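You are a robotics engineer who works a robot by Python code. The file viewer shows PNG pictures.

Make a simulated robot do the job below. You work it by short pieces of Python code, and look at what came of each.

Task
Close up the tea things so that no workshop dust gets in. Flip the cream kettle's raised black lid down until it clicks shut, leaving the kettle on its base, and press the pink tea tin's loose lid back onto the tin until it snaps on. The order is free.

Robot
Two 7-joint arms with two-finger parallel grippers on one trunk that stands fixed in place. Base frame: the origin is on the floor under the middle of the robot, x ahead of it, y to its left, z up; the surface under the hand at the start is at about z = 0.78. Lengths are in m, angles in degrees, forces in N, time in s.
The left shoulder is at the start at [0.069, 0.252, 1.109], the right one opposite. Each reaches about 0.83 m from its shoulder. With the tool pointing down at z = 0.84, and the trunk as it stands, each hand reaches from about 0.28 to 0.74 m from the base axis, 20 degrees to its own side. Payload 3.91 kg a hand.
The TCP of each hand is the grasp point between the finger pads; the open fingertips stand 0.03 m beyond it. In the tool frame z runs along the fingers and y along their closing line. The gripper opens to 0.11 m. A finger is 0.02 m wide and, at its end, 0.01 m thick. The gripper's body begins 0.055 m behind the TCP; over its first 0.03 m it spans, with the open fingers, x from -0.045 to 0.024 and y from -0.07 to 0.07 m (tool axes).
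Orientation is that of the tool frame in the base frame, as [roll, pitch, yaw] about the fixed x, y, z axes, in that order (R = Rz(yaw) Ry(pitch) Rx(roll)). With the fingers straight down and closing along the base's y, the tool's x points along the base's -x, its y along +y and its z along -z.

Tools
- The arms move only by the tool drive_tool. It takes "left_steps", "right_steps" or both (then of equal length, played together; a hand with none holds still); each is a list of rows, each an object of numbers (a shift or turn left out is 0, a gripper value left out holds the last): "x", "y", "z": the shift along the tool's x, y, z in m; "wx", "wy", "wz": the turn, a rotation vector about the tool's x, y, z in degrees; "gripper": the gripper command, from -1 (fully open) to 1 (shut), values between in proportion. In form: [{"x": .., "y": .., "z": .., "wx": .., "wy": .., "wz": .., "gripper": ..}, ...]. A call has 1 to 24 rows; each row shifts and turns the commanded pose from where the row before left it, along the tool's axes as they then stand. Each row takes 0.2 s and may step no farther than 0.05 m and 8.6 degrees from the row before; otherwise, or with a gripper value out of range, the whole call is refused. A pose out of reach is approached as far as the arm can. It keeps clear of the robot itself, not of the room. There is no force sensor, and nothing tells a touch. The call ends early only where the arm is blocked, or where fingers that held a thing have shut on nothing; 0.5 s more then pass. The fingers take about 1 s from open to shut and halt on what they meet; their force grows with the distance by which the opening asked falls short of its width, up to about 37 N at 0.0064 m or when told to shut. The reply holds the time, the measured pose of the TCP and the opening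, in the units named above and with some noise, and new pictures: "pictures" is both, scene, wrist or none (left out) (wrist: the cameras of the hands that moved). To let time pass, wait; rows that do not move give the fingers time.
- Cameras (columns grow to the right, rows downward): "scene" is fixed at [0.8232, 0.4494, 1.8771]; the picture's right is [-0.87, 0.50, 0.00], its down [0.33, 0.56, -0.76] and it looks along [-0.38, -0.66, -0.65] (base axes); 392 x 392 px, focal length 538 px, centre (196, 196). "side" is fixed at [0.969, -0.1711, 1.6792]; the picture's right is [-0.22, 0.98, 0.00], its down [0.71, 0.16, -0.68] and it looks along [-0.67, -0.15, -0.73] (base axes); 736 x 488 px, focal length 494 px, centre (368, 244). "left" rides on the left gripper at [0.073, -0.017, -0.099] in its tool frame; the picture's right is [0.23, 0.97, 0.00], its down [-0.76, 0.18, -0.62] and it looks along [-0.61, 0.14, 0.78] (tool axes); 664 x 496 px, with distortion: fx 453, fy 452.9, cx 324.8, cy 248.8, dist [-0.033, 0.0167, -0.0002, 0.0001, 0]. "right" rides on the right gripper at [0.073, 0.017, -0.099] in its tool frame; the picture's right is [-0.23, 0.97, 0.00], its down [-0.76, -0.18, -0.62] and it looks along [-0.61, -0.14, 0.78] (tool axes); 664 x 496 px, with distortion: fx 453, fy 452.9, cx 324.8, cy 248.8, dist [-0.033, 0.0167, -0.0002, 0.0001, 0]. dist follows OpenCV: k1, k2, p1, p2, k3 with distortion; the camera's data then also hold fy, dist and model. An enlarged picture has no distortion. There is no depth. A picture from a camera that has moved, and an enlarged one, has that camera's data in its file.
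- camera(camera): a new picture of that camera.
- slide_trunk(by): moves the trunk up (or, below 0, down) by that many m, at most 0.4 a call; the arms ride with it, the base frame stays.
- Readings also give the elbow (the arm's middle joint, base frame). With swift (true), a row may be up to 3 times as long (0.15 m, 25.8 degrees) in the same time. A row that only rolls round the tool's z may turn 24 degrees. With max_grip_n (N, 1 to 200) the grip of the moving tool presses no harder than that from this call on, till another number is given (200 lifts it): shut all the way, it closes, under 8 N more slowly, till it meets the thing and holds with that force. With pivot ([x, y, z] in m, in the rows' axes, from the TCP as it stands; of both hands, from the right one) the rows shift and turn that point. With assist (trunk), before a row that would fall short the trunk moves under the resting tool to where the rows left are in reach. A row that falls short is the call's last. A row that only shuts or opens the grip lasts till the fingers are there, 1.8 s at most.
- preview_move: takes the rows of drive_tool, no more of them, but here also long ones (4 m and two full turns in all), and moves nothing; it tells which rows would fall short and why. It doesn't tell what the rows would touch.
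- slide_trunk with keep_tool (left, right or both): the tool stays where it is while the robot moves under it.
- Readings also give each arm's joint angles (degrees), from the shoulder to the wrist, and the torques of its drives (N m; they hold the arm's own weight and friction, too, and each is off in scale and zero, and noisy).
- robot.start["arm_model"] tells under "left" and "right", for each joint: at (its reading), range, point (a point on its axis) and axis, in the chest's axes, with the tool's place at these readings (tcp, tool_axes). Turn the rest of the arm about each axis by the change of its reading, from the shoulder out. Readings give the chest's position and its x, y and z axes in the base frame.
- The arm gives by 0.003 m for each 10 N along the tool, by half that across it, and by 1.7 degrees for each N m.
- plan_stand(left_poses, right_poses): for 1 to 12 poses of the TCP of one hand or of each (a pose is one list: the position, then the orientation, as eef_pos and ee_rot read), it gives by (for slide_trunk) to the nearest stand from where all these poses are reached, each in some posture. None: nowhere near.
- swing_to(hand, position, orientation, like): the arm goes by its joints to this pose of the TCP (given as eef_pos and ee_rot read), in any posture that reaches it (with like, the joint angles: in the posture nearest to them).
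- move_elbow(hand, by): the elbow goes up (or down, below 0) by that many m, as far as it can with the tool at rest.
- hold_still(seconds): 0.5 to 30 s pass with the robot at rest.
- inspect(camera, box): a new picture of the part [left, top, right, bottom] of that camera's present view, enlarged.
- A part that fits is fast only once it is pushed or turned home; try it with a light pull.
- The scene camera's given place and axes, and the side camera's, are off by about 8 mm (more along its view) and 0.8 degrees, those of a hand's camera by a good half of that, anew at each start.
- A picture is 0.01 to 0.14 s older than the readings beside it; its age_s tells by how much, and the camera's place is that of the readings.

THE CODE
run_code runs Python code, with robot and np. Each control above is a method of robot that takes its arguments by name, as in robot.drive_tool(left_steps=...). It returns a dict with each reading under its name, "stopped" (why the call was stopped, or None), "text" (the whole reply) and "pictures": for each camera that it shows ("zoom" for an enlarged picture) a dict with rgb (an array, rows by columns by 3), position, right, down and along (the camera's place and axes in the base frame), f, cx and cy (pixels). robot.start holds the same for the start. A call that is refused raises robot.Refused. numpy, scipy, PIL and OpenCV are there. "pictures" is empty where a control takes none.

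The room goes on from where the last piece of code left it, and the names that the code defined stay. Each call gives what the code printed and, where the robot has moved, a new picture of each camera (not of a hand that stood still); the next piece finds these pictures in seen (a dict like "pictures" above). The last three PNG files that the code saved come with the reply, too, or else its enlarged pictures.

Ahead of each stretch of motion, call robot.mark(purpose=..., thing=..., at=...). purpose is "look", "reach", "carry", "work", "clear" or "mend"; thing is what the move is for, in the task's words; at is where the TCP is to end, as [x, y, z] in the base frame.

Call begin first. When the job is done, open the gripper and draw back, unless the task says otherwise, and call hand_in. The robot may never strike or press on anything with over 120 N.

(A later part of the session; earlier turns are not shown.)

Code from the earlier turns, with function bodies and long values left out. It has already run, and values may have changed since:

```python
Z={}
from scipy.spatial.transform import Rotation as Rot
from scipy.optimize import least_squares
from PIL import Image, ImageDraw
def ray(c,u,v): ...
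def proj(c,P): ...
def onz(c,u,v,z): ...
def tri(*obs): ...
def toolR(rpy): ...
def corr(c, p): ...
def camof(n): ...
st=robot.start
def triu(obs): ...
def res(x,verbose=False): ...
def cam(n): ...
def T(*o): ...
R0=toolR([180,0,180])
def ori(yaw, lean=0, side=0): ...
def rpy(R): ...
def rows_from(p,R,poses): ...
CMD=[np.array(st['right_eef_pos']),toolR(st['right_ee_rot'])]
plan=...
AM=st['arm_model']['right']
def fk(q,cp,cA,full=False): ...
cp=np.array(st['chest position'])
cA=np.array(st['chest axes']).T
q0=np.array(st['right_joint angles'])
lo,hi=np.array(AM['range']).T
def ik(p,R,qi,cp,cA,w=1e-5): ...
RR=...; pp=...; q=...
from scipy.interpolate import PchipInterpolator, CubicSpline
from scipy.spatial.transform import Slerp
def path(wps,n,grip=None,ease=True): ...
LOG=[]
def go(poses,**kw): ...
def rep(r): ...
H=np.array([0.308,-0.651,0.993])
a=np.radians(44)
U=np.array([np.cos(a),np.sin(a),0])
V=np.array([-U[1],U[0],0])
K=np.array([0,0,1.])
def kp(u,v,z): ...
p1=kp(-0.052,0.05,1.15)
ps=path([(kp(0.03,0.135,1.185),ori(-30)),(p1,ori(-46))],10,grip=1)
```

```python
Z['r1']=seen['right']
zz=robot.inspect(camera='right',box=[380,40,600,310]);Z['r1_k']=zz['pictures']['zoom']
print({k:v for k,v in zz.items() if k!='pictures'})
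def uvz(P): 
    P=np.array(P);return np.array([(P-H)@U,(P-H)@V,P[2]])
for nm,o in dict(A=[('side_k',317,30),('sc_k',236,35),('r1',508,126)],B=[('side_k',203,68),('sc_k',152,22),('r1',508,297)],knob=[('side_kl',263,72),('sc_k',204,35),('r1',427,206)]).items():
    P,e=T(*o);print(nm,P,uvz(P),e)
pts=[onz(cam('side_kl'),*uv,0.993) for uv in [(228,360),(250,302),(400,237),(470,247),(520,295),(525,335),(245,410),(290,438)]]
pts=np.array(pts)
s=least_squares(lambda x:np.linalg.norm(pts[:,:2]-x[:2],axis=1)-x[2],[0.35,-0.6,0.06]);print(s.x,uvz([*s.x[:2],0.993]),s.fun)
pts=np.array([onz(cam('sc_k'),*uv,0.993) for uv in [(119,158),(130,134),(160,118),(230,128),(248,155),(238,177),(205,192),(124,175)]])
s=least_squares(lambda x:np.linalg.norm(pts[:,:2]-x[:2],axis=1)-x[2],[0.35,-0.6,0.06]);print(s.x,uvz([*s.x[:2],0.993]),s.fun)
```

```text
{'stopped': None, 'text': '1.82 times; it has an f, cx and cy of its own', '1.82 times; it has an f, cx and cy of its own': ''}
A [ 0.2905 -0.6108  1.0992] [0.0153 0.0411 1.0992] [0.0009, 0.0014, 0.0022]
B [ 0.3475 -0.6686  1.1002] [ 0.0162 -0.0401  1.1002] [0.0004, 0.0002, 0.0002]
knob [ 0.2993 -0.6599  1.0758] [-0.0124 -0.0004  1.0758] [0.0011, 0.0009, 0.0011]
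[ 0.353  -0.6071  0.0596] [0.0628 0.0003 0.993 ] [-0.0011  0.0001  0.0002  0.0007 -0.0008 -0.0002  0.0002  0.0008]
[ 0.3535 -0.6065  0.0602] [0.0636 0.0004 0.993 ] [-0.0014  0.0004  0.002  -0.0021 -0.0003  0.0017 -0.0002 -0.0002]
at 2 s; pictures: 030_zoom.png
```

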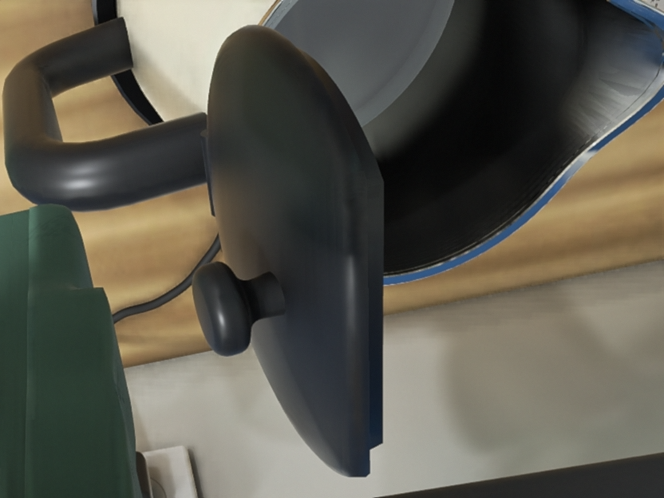

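```python
def arc(th,al=0.089,v=0.027):
    t=np.radians(th);return kp(al*np.cos(t)-0.008*np.sin(t)-0.008,v,0.995+al*np.sin(t)+0.008*np.cos(t)+0.03)
Rk=ori(-46)
wps=[(kp(-0.03,0.031,1.121),Rk)]+[(arc(t),Rk) for t in (84,70,55,40,25,12,0)]
ps=path(wps,14)
for p in ps: print(uvz(p[0]))
print(robot.preview_move(right_steps=rows_from(*CMD,ps))['text'])
robot.mark(purpose='work',thing="the cream kettle's raised black lid",at=arc(0).tolist())
r=go(ps)
Z['side_k2']=robot.inspect(camera='side',box=[160,175,280,275])['pictures']['zoom']
Z['sc_k2']=robot.inspect(camera='scene',box=[115,125,190,200])['pictures']['zoom']
```

```text
[-0.0499  0.0472  1.1457]
[-0.0444  0.0405  1.1356]
[-0.0351  0.0333  1.1245]
[-0.0217  0.0287  1.1175]
[-0.0054  0.0269  1.1142]
[0.0108 0.0269 1.1122]
[0.0264 0.027  1.1076]
[0.0409 0.027  1.0998]
[0.0537 0.027  1.0896]
[0.0644 0.027  1.0773]
[0.0728 0.027  1.0632]
[0.0783 0.027  1.0479]
[0.0803 0.027  1.0374]
[0.081 0.027 1.033]
every row is in reach
t 5.6 stopped None pos [0.3482, -0.5752, 1.0324] err [ 0.0007  0.0001 -0.0006] roterr [ 0.1  0.3 -0.1] w 0.0
  q [52.7, 115.8, -26.0, 103.9, 112.9, -84.5, 47.7] tq [6.84, 12.58, 11.42, -3.35, 0.0, -0.05, -0.03] chest [0.0515, -0.0002, 1.1192]
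at 6 s; pictures: scene, right, side, 033_zoom.png, 034_zoom.png
```

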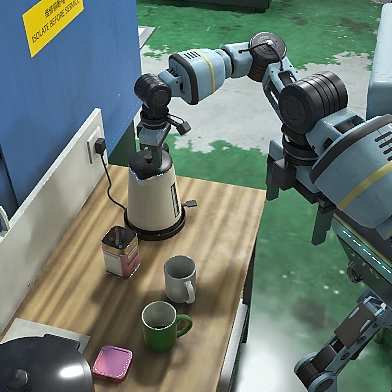

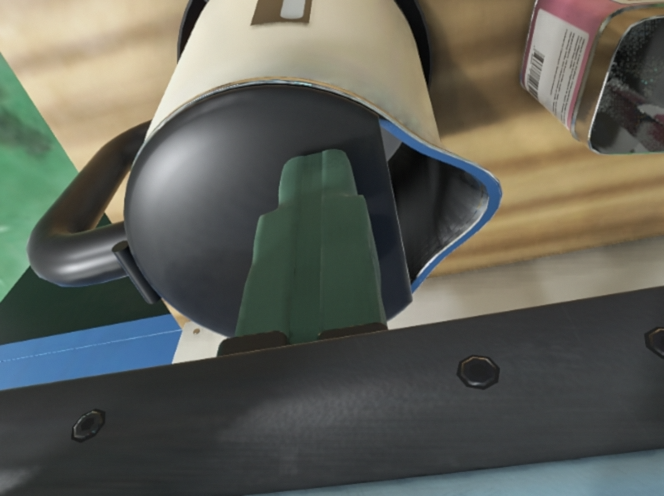

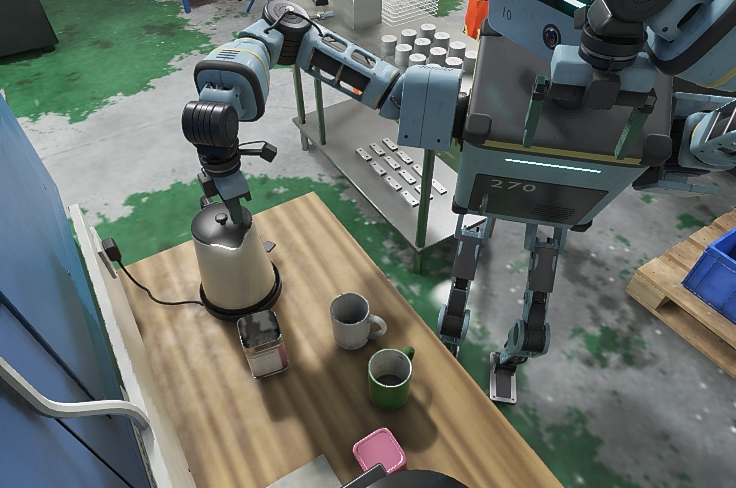

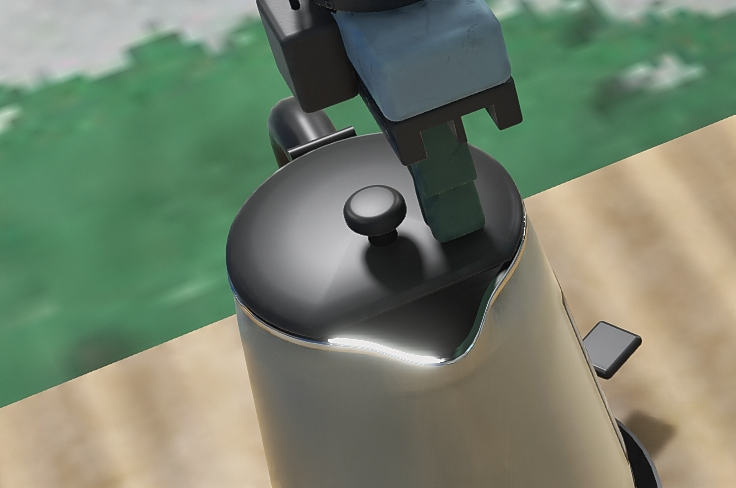

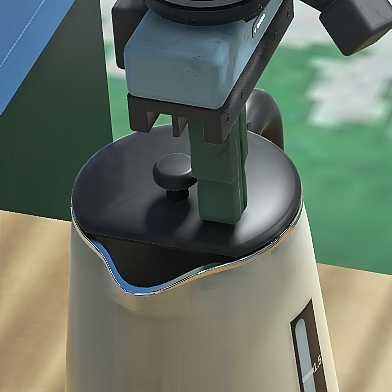

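```python
Z['r2']=seen['right']
Z['r2_k']=robot.inspect(camera='right',box=[300,70,460,190])['pictures']['zoom']
def jac(r):
    q=np.array(r['right_joint angles']);c=np.array(r['chest position']);A=np.array(r['chest axes']).T
    P0=fk(q,c,A)[0];return np.array([(fk(q+np.eye(7)[i]*0.01,c,A)[0]-P0)/np.radians(0.01) for i in range(7)])
def force(r,r0):
    dt=np.array(r['right_joint torques'])-np.array(r0['right_joint torques'])
    return -np.linalg.lstsq(jac(r),dt,rcond=None)[0]
rb=r
robot.mark(purpose='work',thing="the cream kettle's black lid",at=(CMD[0]-0.005*K).tolist())
r=go(path([(CMD[0]-0.005*K,Rk)],2,ease=False));print('force on hand',force(r,rb))
Z['r3_k']=robot.inspect(camera='right',box=[300,70,460,190])['pictures']['zoom']
Z['sc_k3']=robot.inspect(camera='scene',box=[115,125,190,200])['pictures']['zoom']
```

```text
t 6.3 stopped None pos [0.3482, -0.5749, 1.0323] err [0.0007 0.0004 0.0043] roterr [-0.  -0.2 -0.1] w 0.0
  q [52.8, 115.7, -26.4, 104.1, 112.6, -84.0, 47.8] tq [4.33, 10.86, 7.97, -1.21, 0.24, -0.01, 0.08] chest [0.0516, 0.0006, 1.1193]
force on hand [ 3.9293 -1.5852  8.1008]
at 6 s; pictures: scene, side, 036_zoom.png, 038_zoom.png, 039_zoom.png
```

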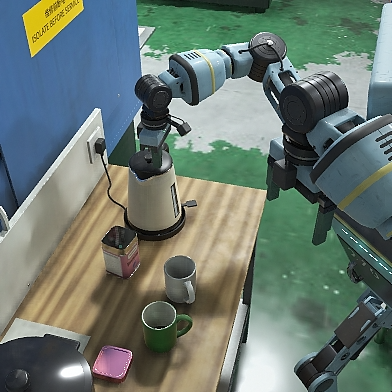

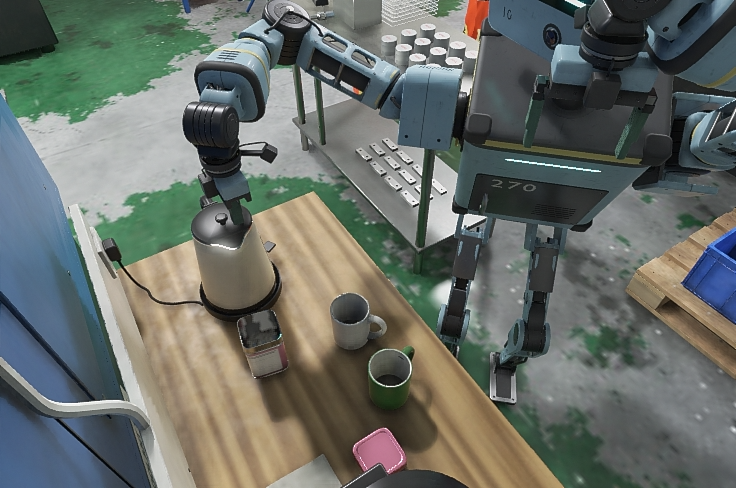

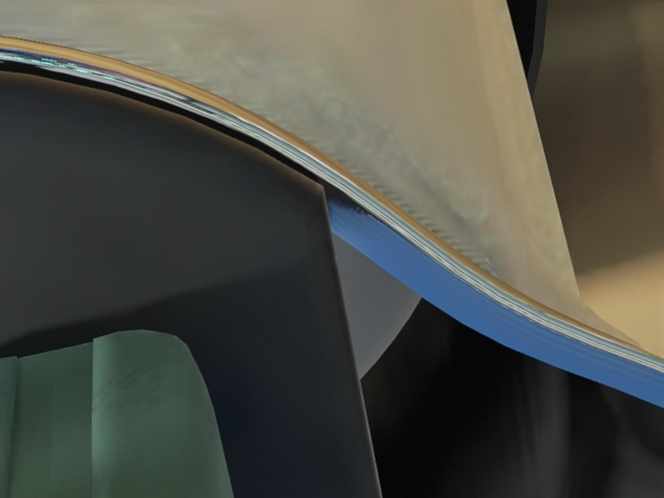

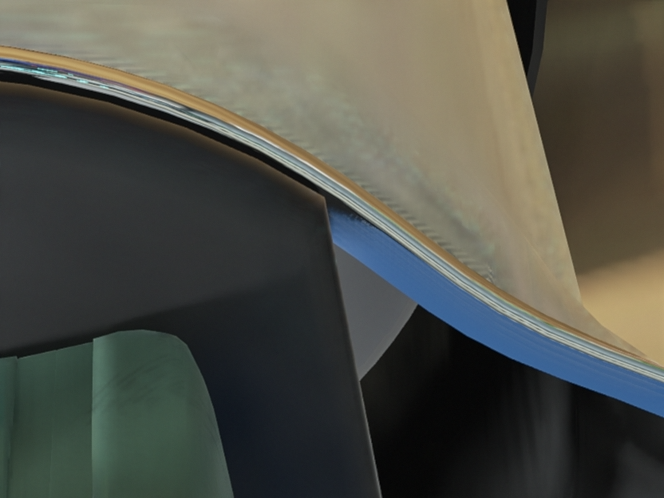

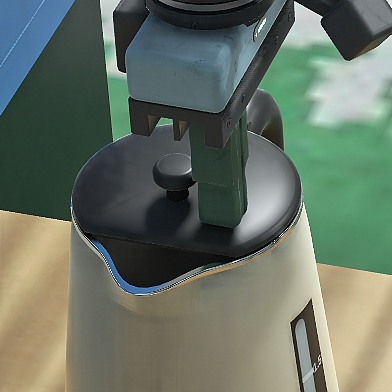

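```python
Z['side_k3']=robot.inspect(camera='side',box=[185,195,265,255])['pictures']['zoom']
Z['r3_w']=robot.inspect(camera='right',box=[100,60,440,320])['pictures']['zoom']
P,e=T(('r3_k',325,200),('sc_k3',234,255));print(uvz(P),e)
P,e=T(('r2',412,299),('sc_k3',86,233),('side_k2',326,340));print(uvz(P),e)
P,e=T(('r2',499,186),('sc_k3',132,291),('side_k2',450,362));print('spout',uvz(P),e)
P,e=T(('r2',116,245),('side_k2',354,130));print('hinge',uvz(P),e)
P,e=T(('r2',152,303),('side_k2',289,153));print('hinge',uvz(P),e)
P,e=T(('sc_k3',177,171),('side_k2',375,210));print('knob',uvz(P),e)
```

```text
[0.1047 0.0411 0.9969] [0.0004, 0.0004]
[ 0.1067 -0.0375  0.9959] [0.0023, 0.0003, 0.002]
spout [0.1413 0.0014 0.9921] [0.0024, 0.0019, 0.0006]
hinge [0.0007 0.014  0.9975] [0.0005, 0.0005]
hinge [ 0.0025 -0.0144  0.9999] [0.0001, 0.0001]
knob [0.0742 0.0009 1.0185] [0.0003, 0.0003]
at 6 s; pictures: 041_zoom.png, 042_zoom.png
```

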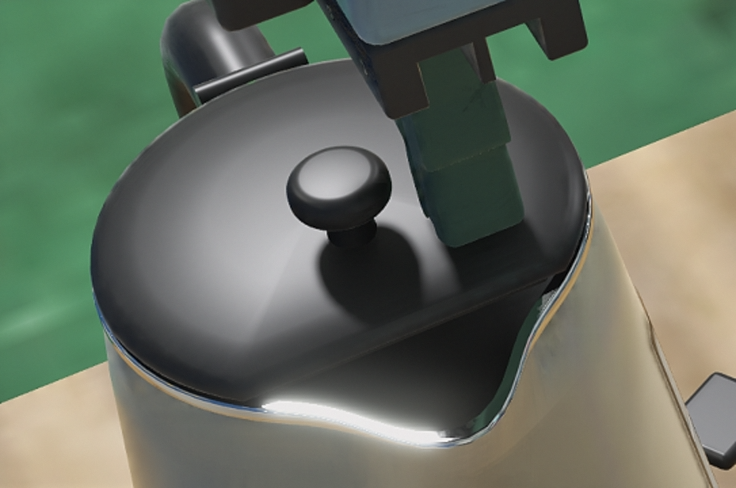

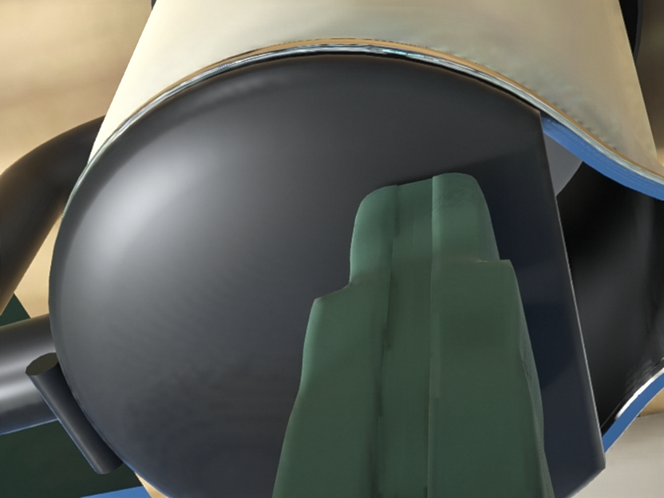

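```python
robot.mark(purpose='work',thing="the cream kettle's black lid",at=(CMD[0]-0.0045*K).tolist())
r=go(path([(CMD[0]-0.0045*K,Rk)],2,ease=False));print('force on hand',force(r,rb))
Z['r4_k']=robot.inspect(camera='right',box=[300,70,460,190])['pictures']['zoom']
Z['side_k4']=robot.inspect(camera='side',box=[185,195,265,255])['pictures']['zoom']
```

```text
t 6.8 stopped None pos [0.3481, -0.5748, 1.0321] err [0.0006 0.0005 0.0086] roterr [-0.  -0.5 -0.1] w 0.0
  q [53.1, 115.8, -26.7, 104.3, 112.4, -83.7, 47.8] tq [0.8, 8.2, 5.12, -0.45, 0.21, 0.07, 0.04] chest [0.0516, 0.0004, 1.1202]
force on hand [ 3.4752 -0.3504 18.4172]
at 7 s; pictures: scene, side, 044_zoom.png, 045_zoom.png
```

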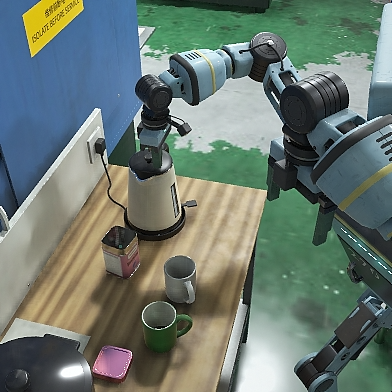

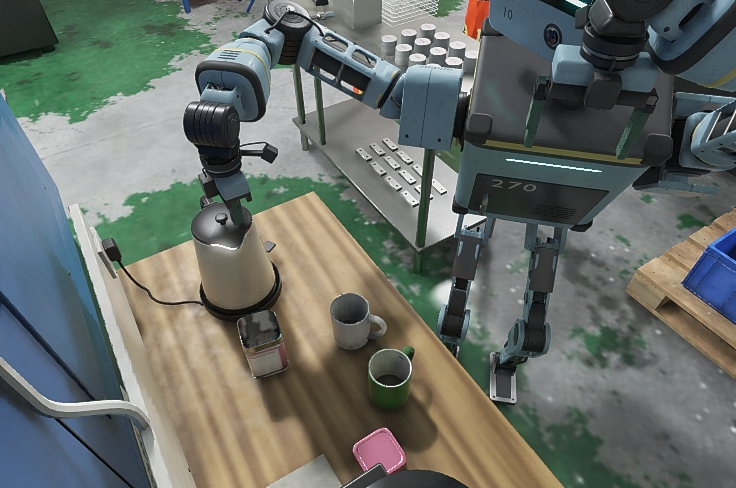

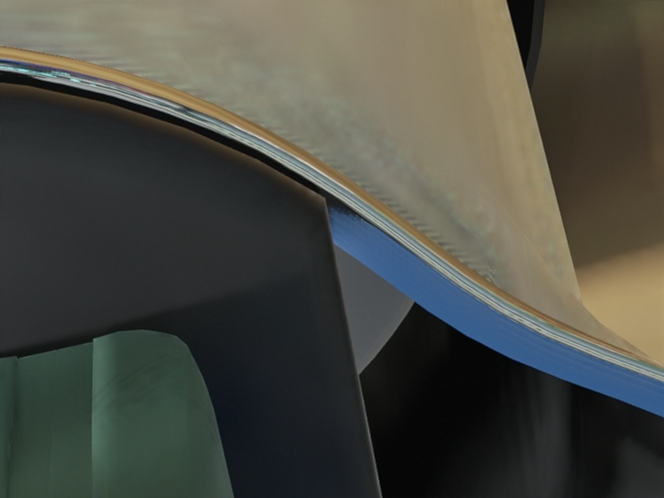

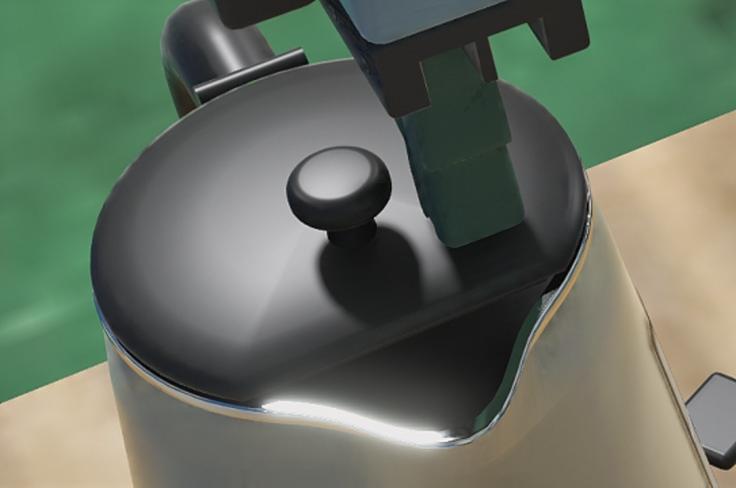

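```python
Rl=ori(-45,8)
LID=np.array([0.6495,-0.2255,0.799])
def tcp_for_tip(tip,R): return np.array(tip)-0.03*R[:,2]
pg=tcp_for_tip([0.6495,-0.2255,0.787],Rl)
pre=pg-0.11*Rl[:,2]
print(pg,pre)
ps=path([(CMD[0]+[0.003,0.004,0.035],Rk),([0.43,-0.47,1.07],ori(-46,2)),([0.59,-0.26,1.0],ori(-45,7)),(pre,Rl)],16,grip=-0.8)
print(robot.preview_move(right_steps=rows_from(*CMD,ps+[(pg,Rl)]))['text'])
ps=path([(CMD[0]+[0.003,0.004,0.03],Rk),([0.40,-0.52,1.05],ori(-46,2)),([0.52,-0.44,0.98],ori(-46,5)),([0.61,-0.3,0.95],ori(-45,8)),(pre,Rl)],16,grip=-0.8)
print(robot.preview_move(right_steps=rows_from(*CMD,ps+[(pg,Rl)]))['text'])
for qi in ([125,30,-102,76,96,-89,89],[100,28,-75,70,70,-80,70],[80,20,-50,70,50,-80,70]):
    for p,R in [(pre,Rl),(pg,Rl),([0.506,-0.482,0.91],ori(-56,8))]:
        q,e=ik(np.array(p),R,np.array(qi,float),cp,cA);print(q.round(),round(e,4),fk(q,cp,cA,True)[2][3])
```

```text
[ 0.6465 -0.2225  0.8167] [ 0.6357 -0.2117  0.9256]
right hand would fall short: row 14, 15, 16, 17 (row 14: joint 2 at its end (1 is at the shoulder); short by 0.005 m and 0.0 degrees; another posture of the arm reaches the last pose; with assist the robot looks for a place from which the rows are in reach)
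every row is in reach
[ 126.   28. -102.   73.   91.  -84.   89.] 0.0 [ 0.3749 -0.3823  1.1424]
[ 116.   26. -105.   65.   86.  -73.   87.] 0.0 [ 0.3808 -0.3696  1.087 ]
[ 128.   72. -103.   97.   84.  -84.   81.] 0.0 [ 0.2    -0.5592  1.1239]
[111.  28. -75.  73.  71. -98.  87.] 0.0 [ 0.3752 -0.3804  1.0731]
[102.  26. -78.  65.  66. -87.  84.] 0.0 [ 0.3691 -0.371   1.0242]
[102.  71. -71.  97.  77. -92.  80.] 0.0 [ 0.1992 -0.5584  1.0805]
[  98.   21.  -50.   73.   51. -111.   80.] 0.0 [ 0.3726 -0.3526  1.0134]
[ 90.  21. -53.  66.  47. -98.  76.] 0.0 [ 0.3571 -0.3482  0.9709]
[  78.   65.  -37.   97.   67. -104.   76.] 0.0 [ 0.2041 -0.5452  1.0234]
at 7 s; pictures: scene, side
```

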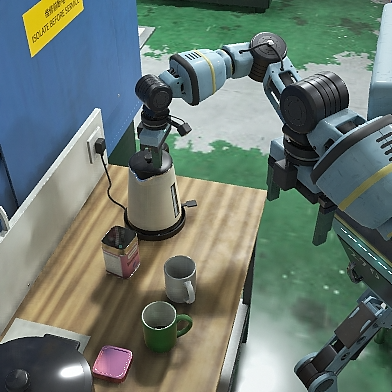

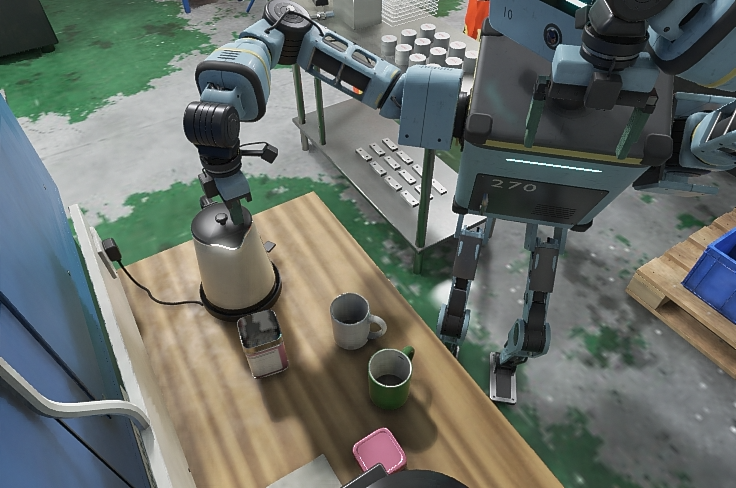

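```python
pm=np.array([0.512,-0.455,1.0])
ps=path([(CMD[0]+[0.006,0.006,0.032],Rk),([0.39,-0.538,1.064],ori(-46,1)),([0.455,-0.49,1.045],ori(-46,3)),(pm,ori(-46,5))],9,grip=-0.8)
ps[0]=(ps[0][0],ps[0][1],None);ps[1]=(ps[1][0],ps[1][1],None)
for p in ps:print(p[0],uvz(p[0]))
sv=list(CMD);CMD[:]=[pm,ori(-46,5)]
ps2=path([([0.60,-0.32,0.95],ori(-45,8)),(pre,Rl)],9);CMD[:]=sv
t=robot.preview_move(right_steps=rows_from(*CMD,ps+ps2+[(pg,Rl)]))['text'];print(t)
if 'every row' in t:
    robot.mark(purpose='clear',thing="the cream kettle's black lid",at=pm.tolist())
    r=go(ps)
    Z['r5_t']=robot.inspect(camera='right',box=[180,20,480,290])['pictures']['zoom']
    Z['side_k5']=robot.inspect(camera='side',box=[185,195,265,255])['pictures']['zoom']
```

```text
[ 0.3485 -0.5742  1.0362] [0.0825 0.0272 1.0362]
[ 0.3565 -0.5666  1.0592] [0.0935 0.027  1.0592]
[ 0.3833 -0.5436  1.0647] [0.1288 0.025  1.0647]
[ 0.4129 -0.5199  1.0604] [0.1665 0.0215 1.0604]
[ 0.4397 -0.5004  1.0524] [0.1994 0.0169 1.0524]
[ 0.4649 -0.4836  1.0389] [0.2292 0.0114 1.0389]
[ 0.4895 -0.4684  1.0199] [0.2575 0.0053 1.0199]
[ 0.5055 -0.4589  1.0059] [0.2755 0.001  1.0059]
[ 0.512 -0.455  1.   ] [ 0.2829 -0.0007  1.    ]
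every row is in reach
t 9.0 stopped None pos [0.5119, -0.4545, 0.9972] err [-0.0001  0.0005 -0.0028] roterr [ 0.1  0.4 -0. ] w 0.0989
  q [-3.8, 130.0, 18.4, 94.4, 118.9, -67.4, 63.8] tq [17.35, 7.89, 10.01, -5.03, -0.19, 0.01, -0.04] chest [0.0512, 0.0002, 1.1193]
at 9 s; pictures: scene, right, side, 052_zoom.png, 053_zoom.png
```

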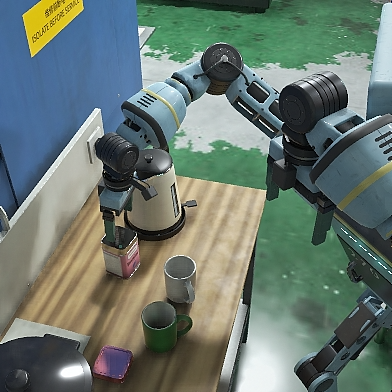

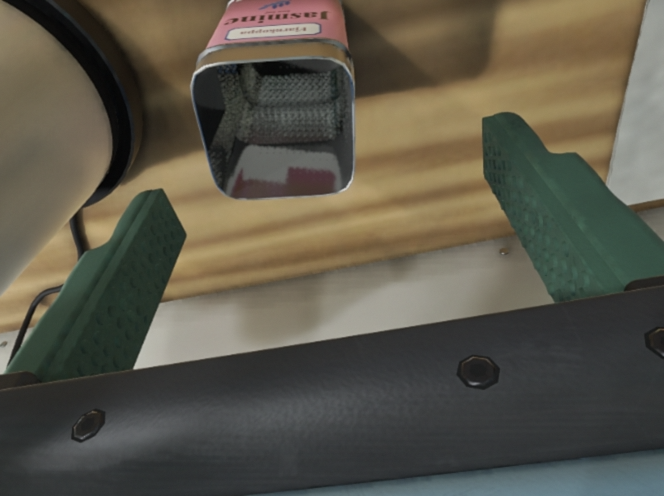

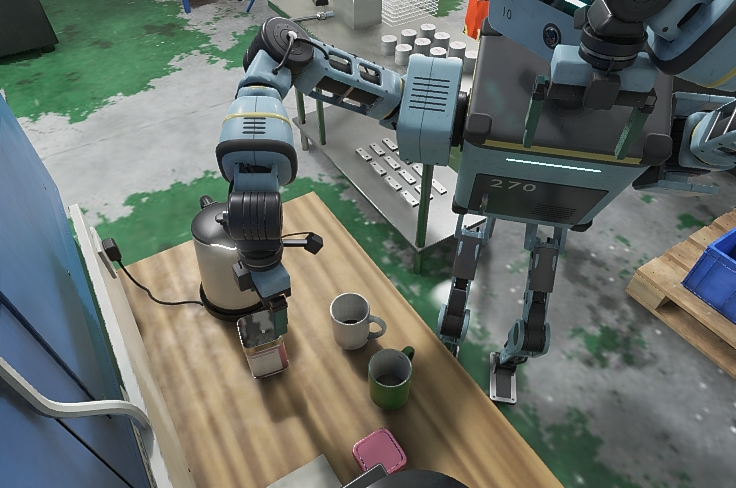

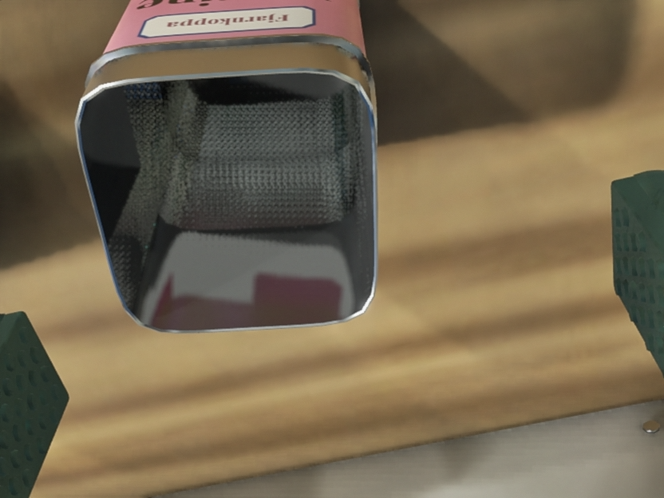

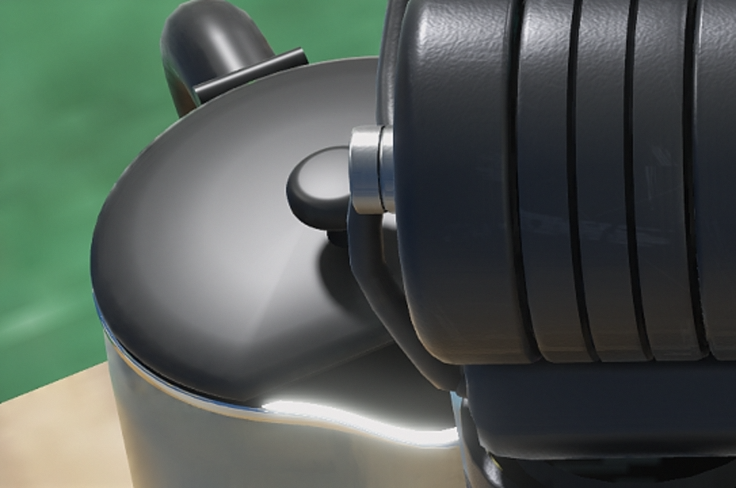

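```python
Z['r5_t']=robot.inspect(camera='right',box=[170,30,390,210])['pictures']['zoom']
def sdf(P,cx,cy,ang,a,rc,b=None):
    b=a if b is None else b
    c,s=np.cos(np.radians(ang)),np.sin(np.radians(ang));d=P[:,:2]-[cx,cy]
    q=np.abs(np.stack([d@[c,s],d@[-s,c]],1))-[a/2-rc,b/2-rc]
    return np.linalg.norm(np.maximum(q,0),axis=1)+np.minimum(q.max(1),0)-rc
def outline(cx,cy,ang,a,rc,z):
    o=[]
    for k,(sx,sy) in enumerate([(1,1),(-1,1),(-1,-1),(1,-1)]):
        for t in np.linspace(0,90,7):
            o.append([sx*(a/2-rc)+rc*np.cos(np.radians(90*k+t)),sy*(a/2-rc)+rc*np.sin(np.radians(90*k+t)),0])
    return np.array(o+[o[0]])@Rot.from_euler('z',ang,degrees=True).as_matrix().T+[cx,cy,z]
def overlay(n,curves,fn):
    im=Image.fromarray(Z[n]['rgb']);d=ImageDraw.Draw(im)
    for cv,col in zip(curves,['red','lime','yellow','cyan']):
        d.line([tuple(p) for p in proj(cam(n),cv)],fill=col,width=1)
    im.save(fn)
Image.fromarray(Z['r5_t']['rgb']).save('a.png')
overlay('r5_t',[outline(0.5085,-0.4858,34,0.072,0.013,0.895)],'b.png')
ps2=path([([0.60,-0.32,0.95],ori(-45,8)),(pre,Rl)],9)
print(robot.preview_move(right_steps=rows_from(*CMD,ps2+[(pg,Rl)]))['text'])
print(Z['r5_t']['position'],seen['right']['position'])
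```

```text
right hand would fall short: row 8, 9, 10 (row 8: joint 2 at its end (1 is at the shoulder); short by 0.019 m and 0.0 degrees; another posture of the arm reaches the last pose; with assist the robot looks for a place from which the rows are in reach)
[ 0.4701 -0.385   1.0911] [ 0.4701 -0.385   1.0911]
at 9 s; pictures: scene, side, a.png, b.png
```

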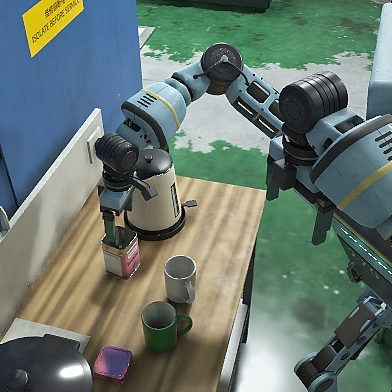

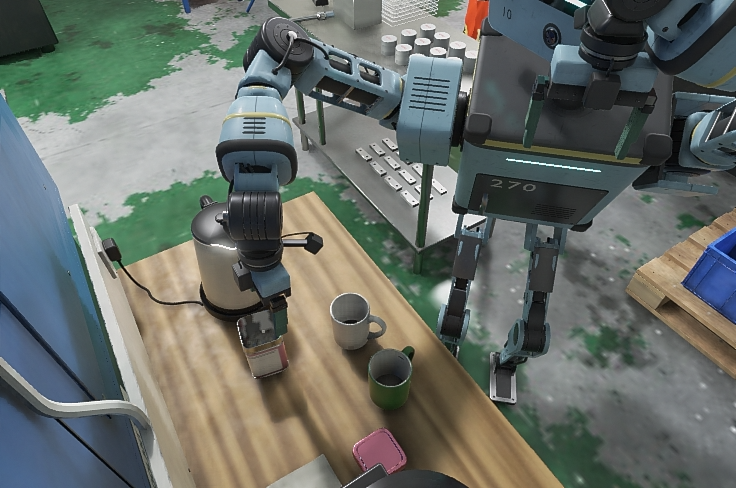

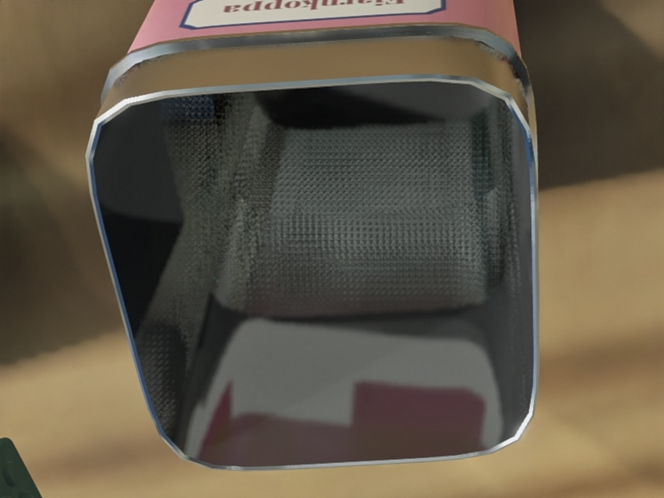

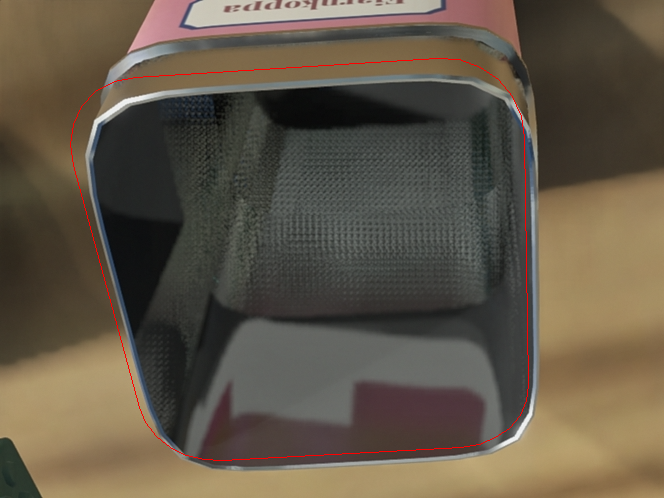

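```python
qc=np.array(r['right_joint angles']);cp=np.array(r['chest position']);cA=np.array(r['chest axes']).T
print(r['right_elbow'])
def handpts(P,A,w=0.099):
    L=[[sx*0.01,sy*(w/2+0.01),z] for sx in(-1,1) for sy in(-1,1) for z in(0.03,0,-0.05)]
    L+=[[x,y,z] for x in(-0.024,0.024) for y in(-0.065,0.065) for z in (-0.055,-0.11)]+[[-0.05,0,-0.06],[-0.05,0,-0.12],[0.09,0.017,-0.09],[0.073,0.04,-0.085],[0.073,-0.005,-0.085]]
    return P+np.array(L)@A.T
OB={'kettle':(0.353,-0.607,0.082,1.025),'tin':(0.509,-0.487,0.048,0.896),'wm':(0.414,-0.335,0.045,0.878),'gm':(0.523,-0.234,0.045,0.878),'cook':(0.85,-0.125,0.137,0.98)}
def clear(P,A,w=0.099):
    pts=handpts(P,A,w);o={}
    for k,(x,y,rr,z) in OB.items():
        dr=np.linalg.norm(pts[:,:2]-[x,y],axis=1)-rr;dz=pts[:,2]-z
        o[k]=np.min(np.where((dr<0)&(dz<0),np.maximum(dr,dz),np.hypot(np.maximum(dr,0),np.maximum(dz,0))))
    o['wall']=np.min((pts[:,:2]-[0.76,-0.52])@[-0.68,0.73]);return o
for tp in (pre,pg-0.16*Rl[:,2],pg-0.2*Rl[:,2]):
  for qi in ([150,25,-135,73,115,-70,90],[135,28,-115,73,100,-78,89],[125,30,-102,76,96,-89,89],[111,28,-75,73,71,-98,87]):
    qt,e=ik(tp,Rl,np.array(qi,float),cp,cA)
    tr=[fk(qc+(qt-qc)*s,cp,cA) for s in np.linspace(0,1,21)]
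    cl=[clear(*t) for t in tr]
    print(tp,qt.round(),round(e,4),{k:round(float(min(c[k] for c in cl)),3) for k in cl[0]})
    print('    ',[t[0].round(2).tolist() for t in tr[::3]])
```

```text
[0.2117, -0.5049, 1.2806]
[ 0.6357 -0.2117  0.9256] [ 142.   20. -133.   73.  115.  -66.   85.] 0.0 {'kettle': -0.079, 'tin': -0.046, 'wm': -0.009, 'gm': -0.042, 'cook': 0.029, 'wall': 0.118}
     [[0.51, -0.45, 1.0], [0.45, -0.58, 0.98], [0.42, -0.59, 0.89], [0.45, -0.5, 0.8], [0.5, -0.37, 0.78], [0.55, -0.25, 0.8], [0.6, -0.21, 0.86]]
[ 0.6357 -0.2117  0.9256] [ 133.   26. -115.   73.  100.  -77.   89.] 0.0 {'kettle': -0.077, 'tin': -0.044, 'wm': 0.016, 'gm': -0.008, 'cook': 0.029, 'wall': 0.114}
     [[0.51, -0.45, 1.0], [0.45, -0.57, 0.99], [0.42, -0.6, 0.91], [0.44, -0.54, 0.83], [0.5, -0.42, 0.79], [0.56, -0.31, 0.81], [0.6, -0.23, 0.86]]
[ 0.6357 -0.2117  0.9256] [ 126.   28. -102.   73.   91.  -84.   89.] 0.0 {'kettle': -0.079, 'tin': -0.036, 'wm': 0.029, 'gm': 0.006, 'cook': 0.029, 'wall': 0.112}
     [[0.51, -0.45, 1.0], [0.45, -0.57, 0.99], [0.42, -0.61, 0.92], [0.43, -0.56, 0.84], [0.49, -0.45, 0.8], [0.55, -0.34, 0.81], [0.61, -0.25, 0.87]]
[ 0.6357 -0.2117  0.9256] [111.  28. -75.  73.  72. -98.  87.] 0.0 {'kettle': -0.076, 'tin': -0.031, 'wm': 0.053, 'gm': 0.02, 'cook': 0.029, 'wall': 0.109}
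     [[0.51, -0.45, 1.0], [0.46, -0.57, 1.0], [0.42, -0.62, 0.94], [0.43, -0.59, 0.86], [0.48, -0.5, 0.81], [0.55, -0.39, 0.81], [0.61, -0.28, 0.87]]
[ 0.6308 -0.2068  0.9752] [ 147.   21. -131.   73.  117.  -71.   85.] 0.0 {'kettle': -0.079, 'tin': -0.043, 'wm': -0.002, 'gm': -0.035, 'cook': 0.037, 'wall': 0.119}
     [[0.51, -0.45, 1.0], [0.45, -0.57, 0.98], [0.42, -0.58, 0.9], [0.45, -0.49, 0.82], [0.51, -0.36, 0.81], [0.56, -0.25, 0.84], [0.6, -0.2, 0.9]]
[ 0.6308 -0.2068  0.9752] [ 138.   26. -113.   73.  102.  -81.   89.] 0.0 {'kettle': -0.074, 'tin': -0.038, 'wm': 0.02, 'gm': -0.008, 'cook': 0.037, 'wall': 0.115}
     [[0.51, -0.45, 1.0], [0.45, -0.57, 0.99], [0.42, -0.6, 0.92], [0.44, -0.53, 0.84], [0.51, -0.42, 0.82], [0.56, -0.3, 0.85], [0.61, -0.23, 0.91]]
[ 0.6308 -0.2068  0.9752] [ 131.   28. -100.   73.   93.  -88.   89.] 0.0 {'kettle': -0.079, 'tin': -0.04, 'wm': 0.033, 'gm': 0.004, 'cook': 0.037, 'wall': 0.113}
     [[0.51, -0.45, 1.0], [0.45, -0.57, 1.0], [0.42, -0.6, 0.93], [0.44, -0.55, 0.86], [0.5, -0.45, 0.82], [0.56, -0.34, 0.85], [0.61, -0.24, 0.91]]
[ 0.6308 -0.2068  0.9752] [ 115.   27.  -73.   73.   74. -103.   88.] 0.0 {'kettle': -0.077, 'tin': -0.033, 'wm': 0.054, 'gm': 0.028, 'cook': 0.037, 'wall': 0.11}
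     [[0.51, -0.45, 1.0], [0.46, -0.57, 1.0], [0.42, -0.61, 0.94], [0.43, -0.58, 0.87], [0.49, -0.49, 0.83], [0.55, -0.38, 0.85], [0.61, -0.27, 0.91]]
[ 0.6269 -0.2029  1.0148] [ 150.   20. -130.   73.  119.  -75.   84.] 0.0 {'kettle': -0.077, 'tin': -0.043, 'wm': 0.004, 'gm': -0.023, 'cook': 0.041, 'wall': 0.118}
     [[0.51, -0.45, 1.0], [0.45, -0.57, 0.99], [0.42, -0.58, 0.91], [0.46, -0.49, 0.84], [0.52, -0.36, 0.83], [0.57, -0.25, 0.87], [0.6, -0.2, 0.94]]
[ 0.6269 -0.2029  1.0148] [ 141.   26. -112.   73.  104.  -85.   88.] 0.0 {'kettle': -0.074, 'tin': -0.034, 'wm': 0.024, 'gm': 0.006, 'cook': 0.041, 'wall': 0.115}
     [[0.51, -0.45, 1.0], [0.45, -0.57, 0.99], [0.42, -0.59, 0.93], [0.45, -0.53, 0.86], [0.51, -0.42, 0.84], [0.57, -0.3, 0.87], [0.61, -0.23, 0.95]]
[ 0.6269 -0.2029  1.0148] [134.  27. -99.  73.  95. -92.  89.] 0.0 {'kettle': -0.074, 'tin': -0.036, 'wm': 0.037, 'gm': 0.015, 'cook': 0.041, 'wall': 0.112}
     [[0.51, -0.45, 1.0], [0.45, -0.57, 1.0], [0.42, -0.6, 0.94], [0.44, -0.55, 0.87], [0.5, -0.45, 0.84], [0.57, -0.33, 0.88], [0.61, -0.24, 0.95]]
[ 0.6269 -0.2029  1.0148] [ 119.   26.  -72.   73.   76. -107.   88.] 0.0 {'kettle': -0.075, 'tin': -0.03, 'wm': 0.057, 'gm': 0.044, 'cook': 0.041, 'wall': 0.11}
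     [[0.51, -0.45, 1.0], [0.46, -0.57, 1.0], [0.42, -0.61, 0.95], [0.44, -0.58, 0.89], [0.49, -0.49, 0.85], [0.56, -0.38, 0.88], [0.61, -0.27, 0.95]]
at 9 s; pictures: none, as the robot has not moved
```

```python
Rf=ori(0,0)@Rot.from_euler('y',-90,degrees=True).as_matrix();print(Rf[:,2])
for z in (1.1,1.0,0.9,0.8):
    out=[]
    for x in (0.82,0.85,0.87,0.89,0.91,0.93,0.96,1.0,1.04):
        t=robot.plan_stand(right_poses=[[x,-0.252,z]+list(map(float,rpy(ori(0,88))))]);out.append((x,t.get('by',t['text'])))
    print(z,out)
# how much nearer the shoulder would have to be in this posture
lo2=lo.copy();lo[1]=95
for dx,dz,dp in [(0,0,0),(0.03,-0.1,5),(0.05,-0.1,10),(0.08,-0.15,15),(0.11,-0.2,20)]:
    for ln in (8,15):
        Rr=ori(-45,ln);q,e=ik(tcp_for_tip([0.6495,-0.2255,0.787],Rr),Rr,qc,cp+[dx,0,dz],Rot.from_euler('y',dp,degrees=True).as_matrix()@cA);print(dx,dz,dp,ln,q.round(),round(e,4))
lo=lo2
```

```text
[ 1. -0. -0.]
1.1 [(0.82, -0.1), (0.85, -0.1), (0.87, -0.1), (0.89, None), (0.91, None), (0.93, None), (0.96, None), (1.0, None), (1.04, None)]
1.0 [(0.82, -0.2), (0.85, -0.2), (0.87, -0.2), (0.89, -0.2), (0.91, None), (0.93, None), (0.96, None), (1.0, None), (1.04, None)]
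0.9 [(0.82, -0.3), (0.85, -0.3), (0.87, -0.3), (0.89, -0.3), (0.91, -0.3), (0.93, -0.3), (0.96, None), (1.0, None), (1.04, None)]
0.8 [(0.82, -0.3), (0.85, -0.3), (0.87, -0.3), (0.89, -0.3), (0.91, -0.3), (0.93, -0.3), (0.96, None), (1.0, None), (1.04, None)]
0 0 0 8 [-66. 147.  80.  76.  80. -72.  90.] 0.0255
0 0 0 15 [-66. 147.  79.  80.  72. -73.  96.] 0.0247
0.03 -0.1 5 8 [-56. 147.  90.  80.  82. -90.  92.] 0.0017
0.03 -0.1 5 15 [-57. 147.  90.  84.  75. -91.  96.] 0.0012
0.05 -0.1 10 8 [-38. 147.  69.  85.  95. -78.  95.] 0.0
0.05 -0.1 10 15 [-38. 147.  70.  90.  86. -80. 101.] 0.0
0.08 -0.15 15 8 [-18. 147.  57.  92. 105. -75.  96.] 0.0
0.08 -0.15 15 15 [-19. 147.  59.  97.  96. -77. 103.] 0.0
0.11 -0.2 20 8 [ -2. 147.  52.  98. 113. -75.  96.] 0.0
0.11 -0.2 20 15 [ -3. 147.  55. 102. 104. -77. 103.] 0.0
at 9 s; pictures: scene, side
```

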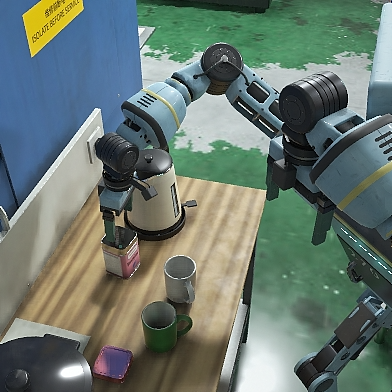

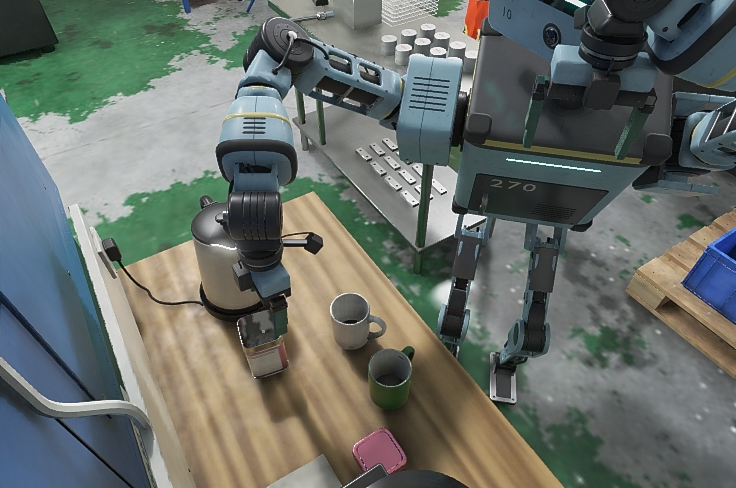

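```python
def by_of(x,z): return robot.plan_stand(right_poses=[[x,-0.252,z]+list(map(float,rpy(ori(0,0))))]).get('by')
for z in (0.82,0.92):
    print(z,[(round(x,2),by_of(float(x),z)) for x in np.arange(0.62,0.80,0.02)])
RIM={'r5_t':[(160,91),(300,81.5),(440,76),(537,180),(539,280),(536,380),(460,459),(350,466),(240,470),(148,402),(120,295),(91,182),(95,119),(126,98),(86,156),(507,93),(525,122),(474,80),(519,438),(532,414),(492,453),(185,459),(161,436),(215,468)],
'r_t':[(200,288),(250,232),(350,226),(440,290),(465,378),(400,436),(300,449),(210,386),(302,202),(486,342),(345,471),(166,342)],
'side_t':[(290,106),(360,83),(442,120),(458,178),(420,238),(330,267),(257,232),(243,175),(244,127),(417,76),(461,214),(281,274)],
'sc_t':[(105,98),(135,63),(200,52),(255,72),(272,128),(240,167),(170,184),(115,162),(163,45),(290,92),(208,191),(79,142)]}
def fitrim(RIM,x0,keys=None):
    def f(x): return np.concatenate([sdf(np.array([onz(cam(n),u,v,x[5]) for u,v in RIM[n]]),*x[:5]) for n in (keys or RIM)])
    s=least_squares(f,x0,x_scale=[.01,.01,10,.01,.01,.01]);return s.x,s.fun.std()
print(fitrim(RIM,[0.5085,-0.4858,34,0.072,0.013,0.895]))
print(fitrim(RIM,[0.5085,-0.4858,34,0.072,0.013,0.895],['r5_t','r_t']))
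for n in RIM:
    P=np.array([onz(cam(n),u,v,0.895) for u,v in RIM[n]]);s=least_squares(lambda x:sdf(P,*x),[0.5085,-0.4858,34,0.072,0.013,0.072]);print(n,s.x,s.fun.std())
```

```text
0.82 [(np.float64(0.62), -0.2), (np.float64(0.64), -0.2), (np.float64(0.66), -0.2), (np.float64(0.68), -0.2), (np.float64(0.7), -0.2), (np.float64(0.72), None), (np.float64(0.74), None), (np.float64(0.76), None), (np.float64(0.78), None), (np.float64(0.8), None)]
0.92 [(np.float64(0.62), -0.1), (np.float64(0.64), -0.1), (np.float64(0.66), -0.1), (np.float64(0.68), -0.1), (np.float64(0.7), None), (np.float64(0.72), None), (np.float64(0.74), None), (np.float64(0.76), None), (np.float64(0.78), None), (np.float64(0.8), None)]
(array([ 0.5097, -0.486 , 33.7072,  0.0724,  0.0131,  0.8956]), np.float64(0.001101941898155912))
(array([ 0.5118, -0.4883, 33.69  ,  0.0732,  0.0131,  0.8913]), np.float64(0.0008061480234704394))
r5_t [ 0.5113 -0.4869 33.4523  0.0717  0.0134  0.0722] 0.00025378271532205157
r_t [ 0.5089 -0.486  33.9437  0.0739  0.0126  0.0705] 0.000386463764983016
side_t [ 0.5085 -0.4863 33.8883  0.0735  0.0133  0.0728] 0.00023235583318534646
sc_t [ 0.5086 -0.4855 33.4121  0.0725  0.0139  0.0741] 0.00010961091958261543
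at 9 s; pictures: scene, side
```

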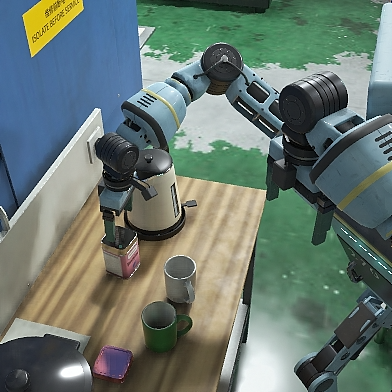

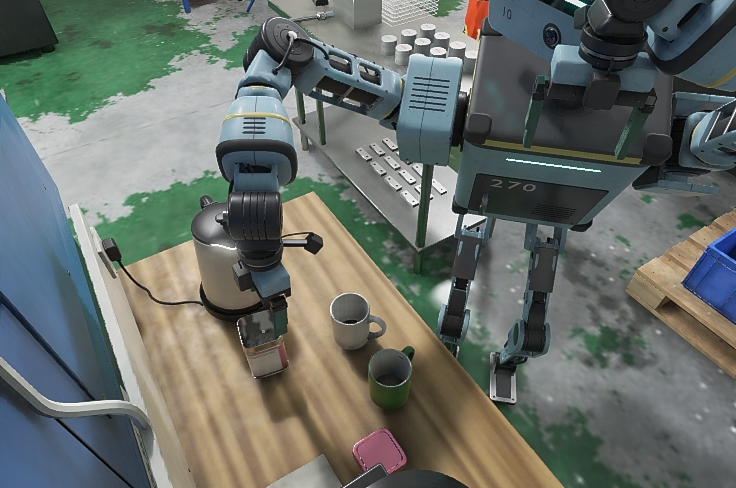

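```python
for ln in (10,12,15,18,21):
    Rr=ori(45,ln);g=tcp_for_tip([0.6495,-0.2255,0.788],Rr);pr=g-0.10*Rr[:,2]
    lo2=lo.copy();lo[1]=95;q,e=ik(g,Rr,qc,cp,cA);lo=lo2
    ps2=path([([0.575,-0.36,0.975],ori(0,ln*.7)),(pr,Rr)],13)
    print(ln,q.round(),round(e,4),{k:round(float(v),3) for k,v in clear(g,Rr).items()},robot.preview_move(right_steps=rows_from(*CMD,ps2+[(g,Rr)]))['text'])
```

```text
10 [-66. 147.  80.  69.  92. -66.  -9.] 0.0026 {'kettle': 0.296, 'tin': 0.155, 'wm': 0.108, 'gm': 0.011, 'cook': 0.056, 'wall': 0.224} every row is in reach
12 [-63. 147.  73.  70.  97. -61.  -9.] 0.0 {'kettle': 0.292, 'tin': 0.152, 'wm': 0.105, 'gm': 0.007, 'cook': 0.059, 'wall': 0.223} every row is in reach
15 [-57. 147.  62.  73. 104. -52. -10.] 0.0 {'kettle': 0.288, 'tin': 0.147, 'wm': 0.1, 'gm': 0.002, 'cook': 0.064, 'wall': 0.223} every row is in reach
18 [-53. 147.  55.  75. 110. -45. -11.] 0.0 {'kettle': 0.283, 'tin': 0.143, 'wm': 0.096, 'gm': -0.001, 'cook': 0.067, 'wall': 0.223} every row is in reach
21 [-51. 147.  50.  77. 113. -39. -13.] 0.0 {'kettle': 0.279, 'tin': 0.14, 'wm': 0.092, 'gm': 0.001, 'cook': 0.067, 'wall': 0.223} every row is in reach
at 9 s; pictures: scene, side
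```

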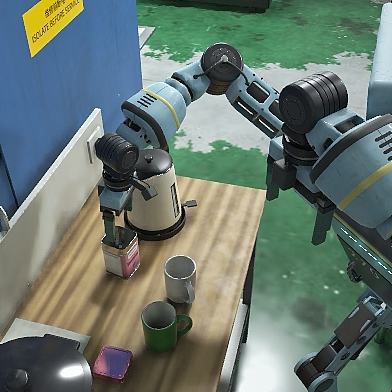

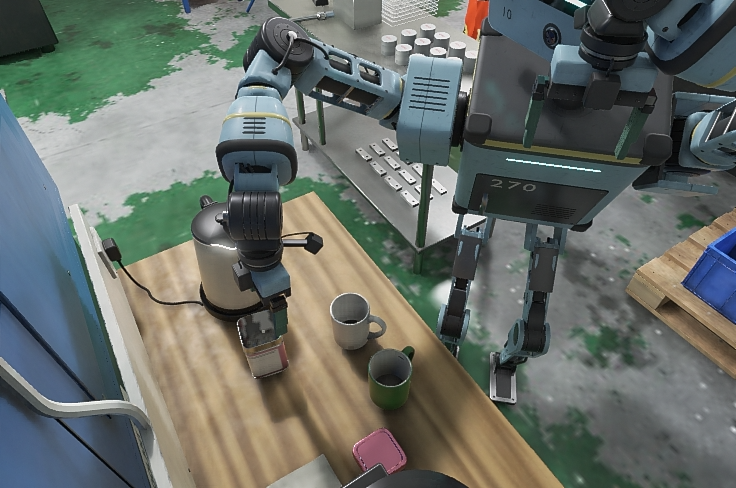

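```python
Z['side_h']=robot.inspect(camera='side',box=[215,215,335,305])['pictures']['zoom']
Z['sc_h']=robot.inspect(camera='scene',box=[92,160,167,235])['pictures']['zoom']
Z['side_m']=robot.inspect(camera='side',box=[330,335,450,415])['pictures']['zoom']
Pm,Am=np.array(r['right_eef_pos']),toolR(r['right_ee_rot'])
def tl(L): return Pm+np.array(L)@Am.T
cv=[tl([[0.024,-0.055,-0.055],[0.024,0.055,-0.055],[-0.024,0.055,-0.055],[-0.024,-0.055,-0.055],[0.024,-0.055,-0.055]]),tl([[0.09,0.017,-0.09],[0.073,0.04,-0.085],[0.073,-0.005,-0.085],[0.09,0.017,-0.09],[0.073,0.017,-0.099]])]
overlay('side_h',cv,'a.png');overlay('sc_h',cv,'b.png')
overlay('side_m',[outline(0.523,-0.234,0,0.082,0.041,0.877)],'c.png')
```

```text
at 9 s; pictures: a.png, b.png, c.png
```

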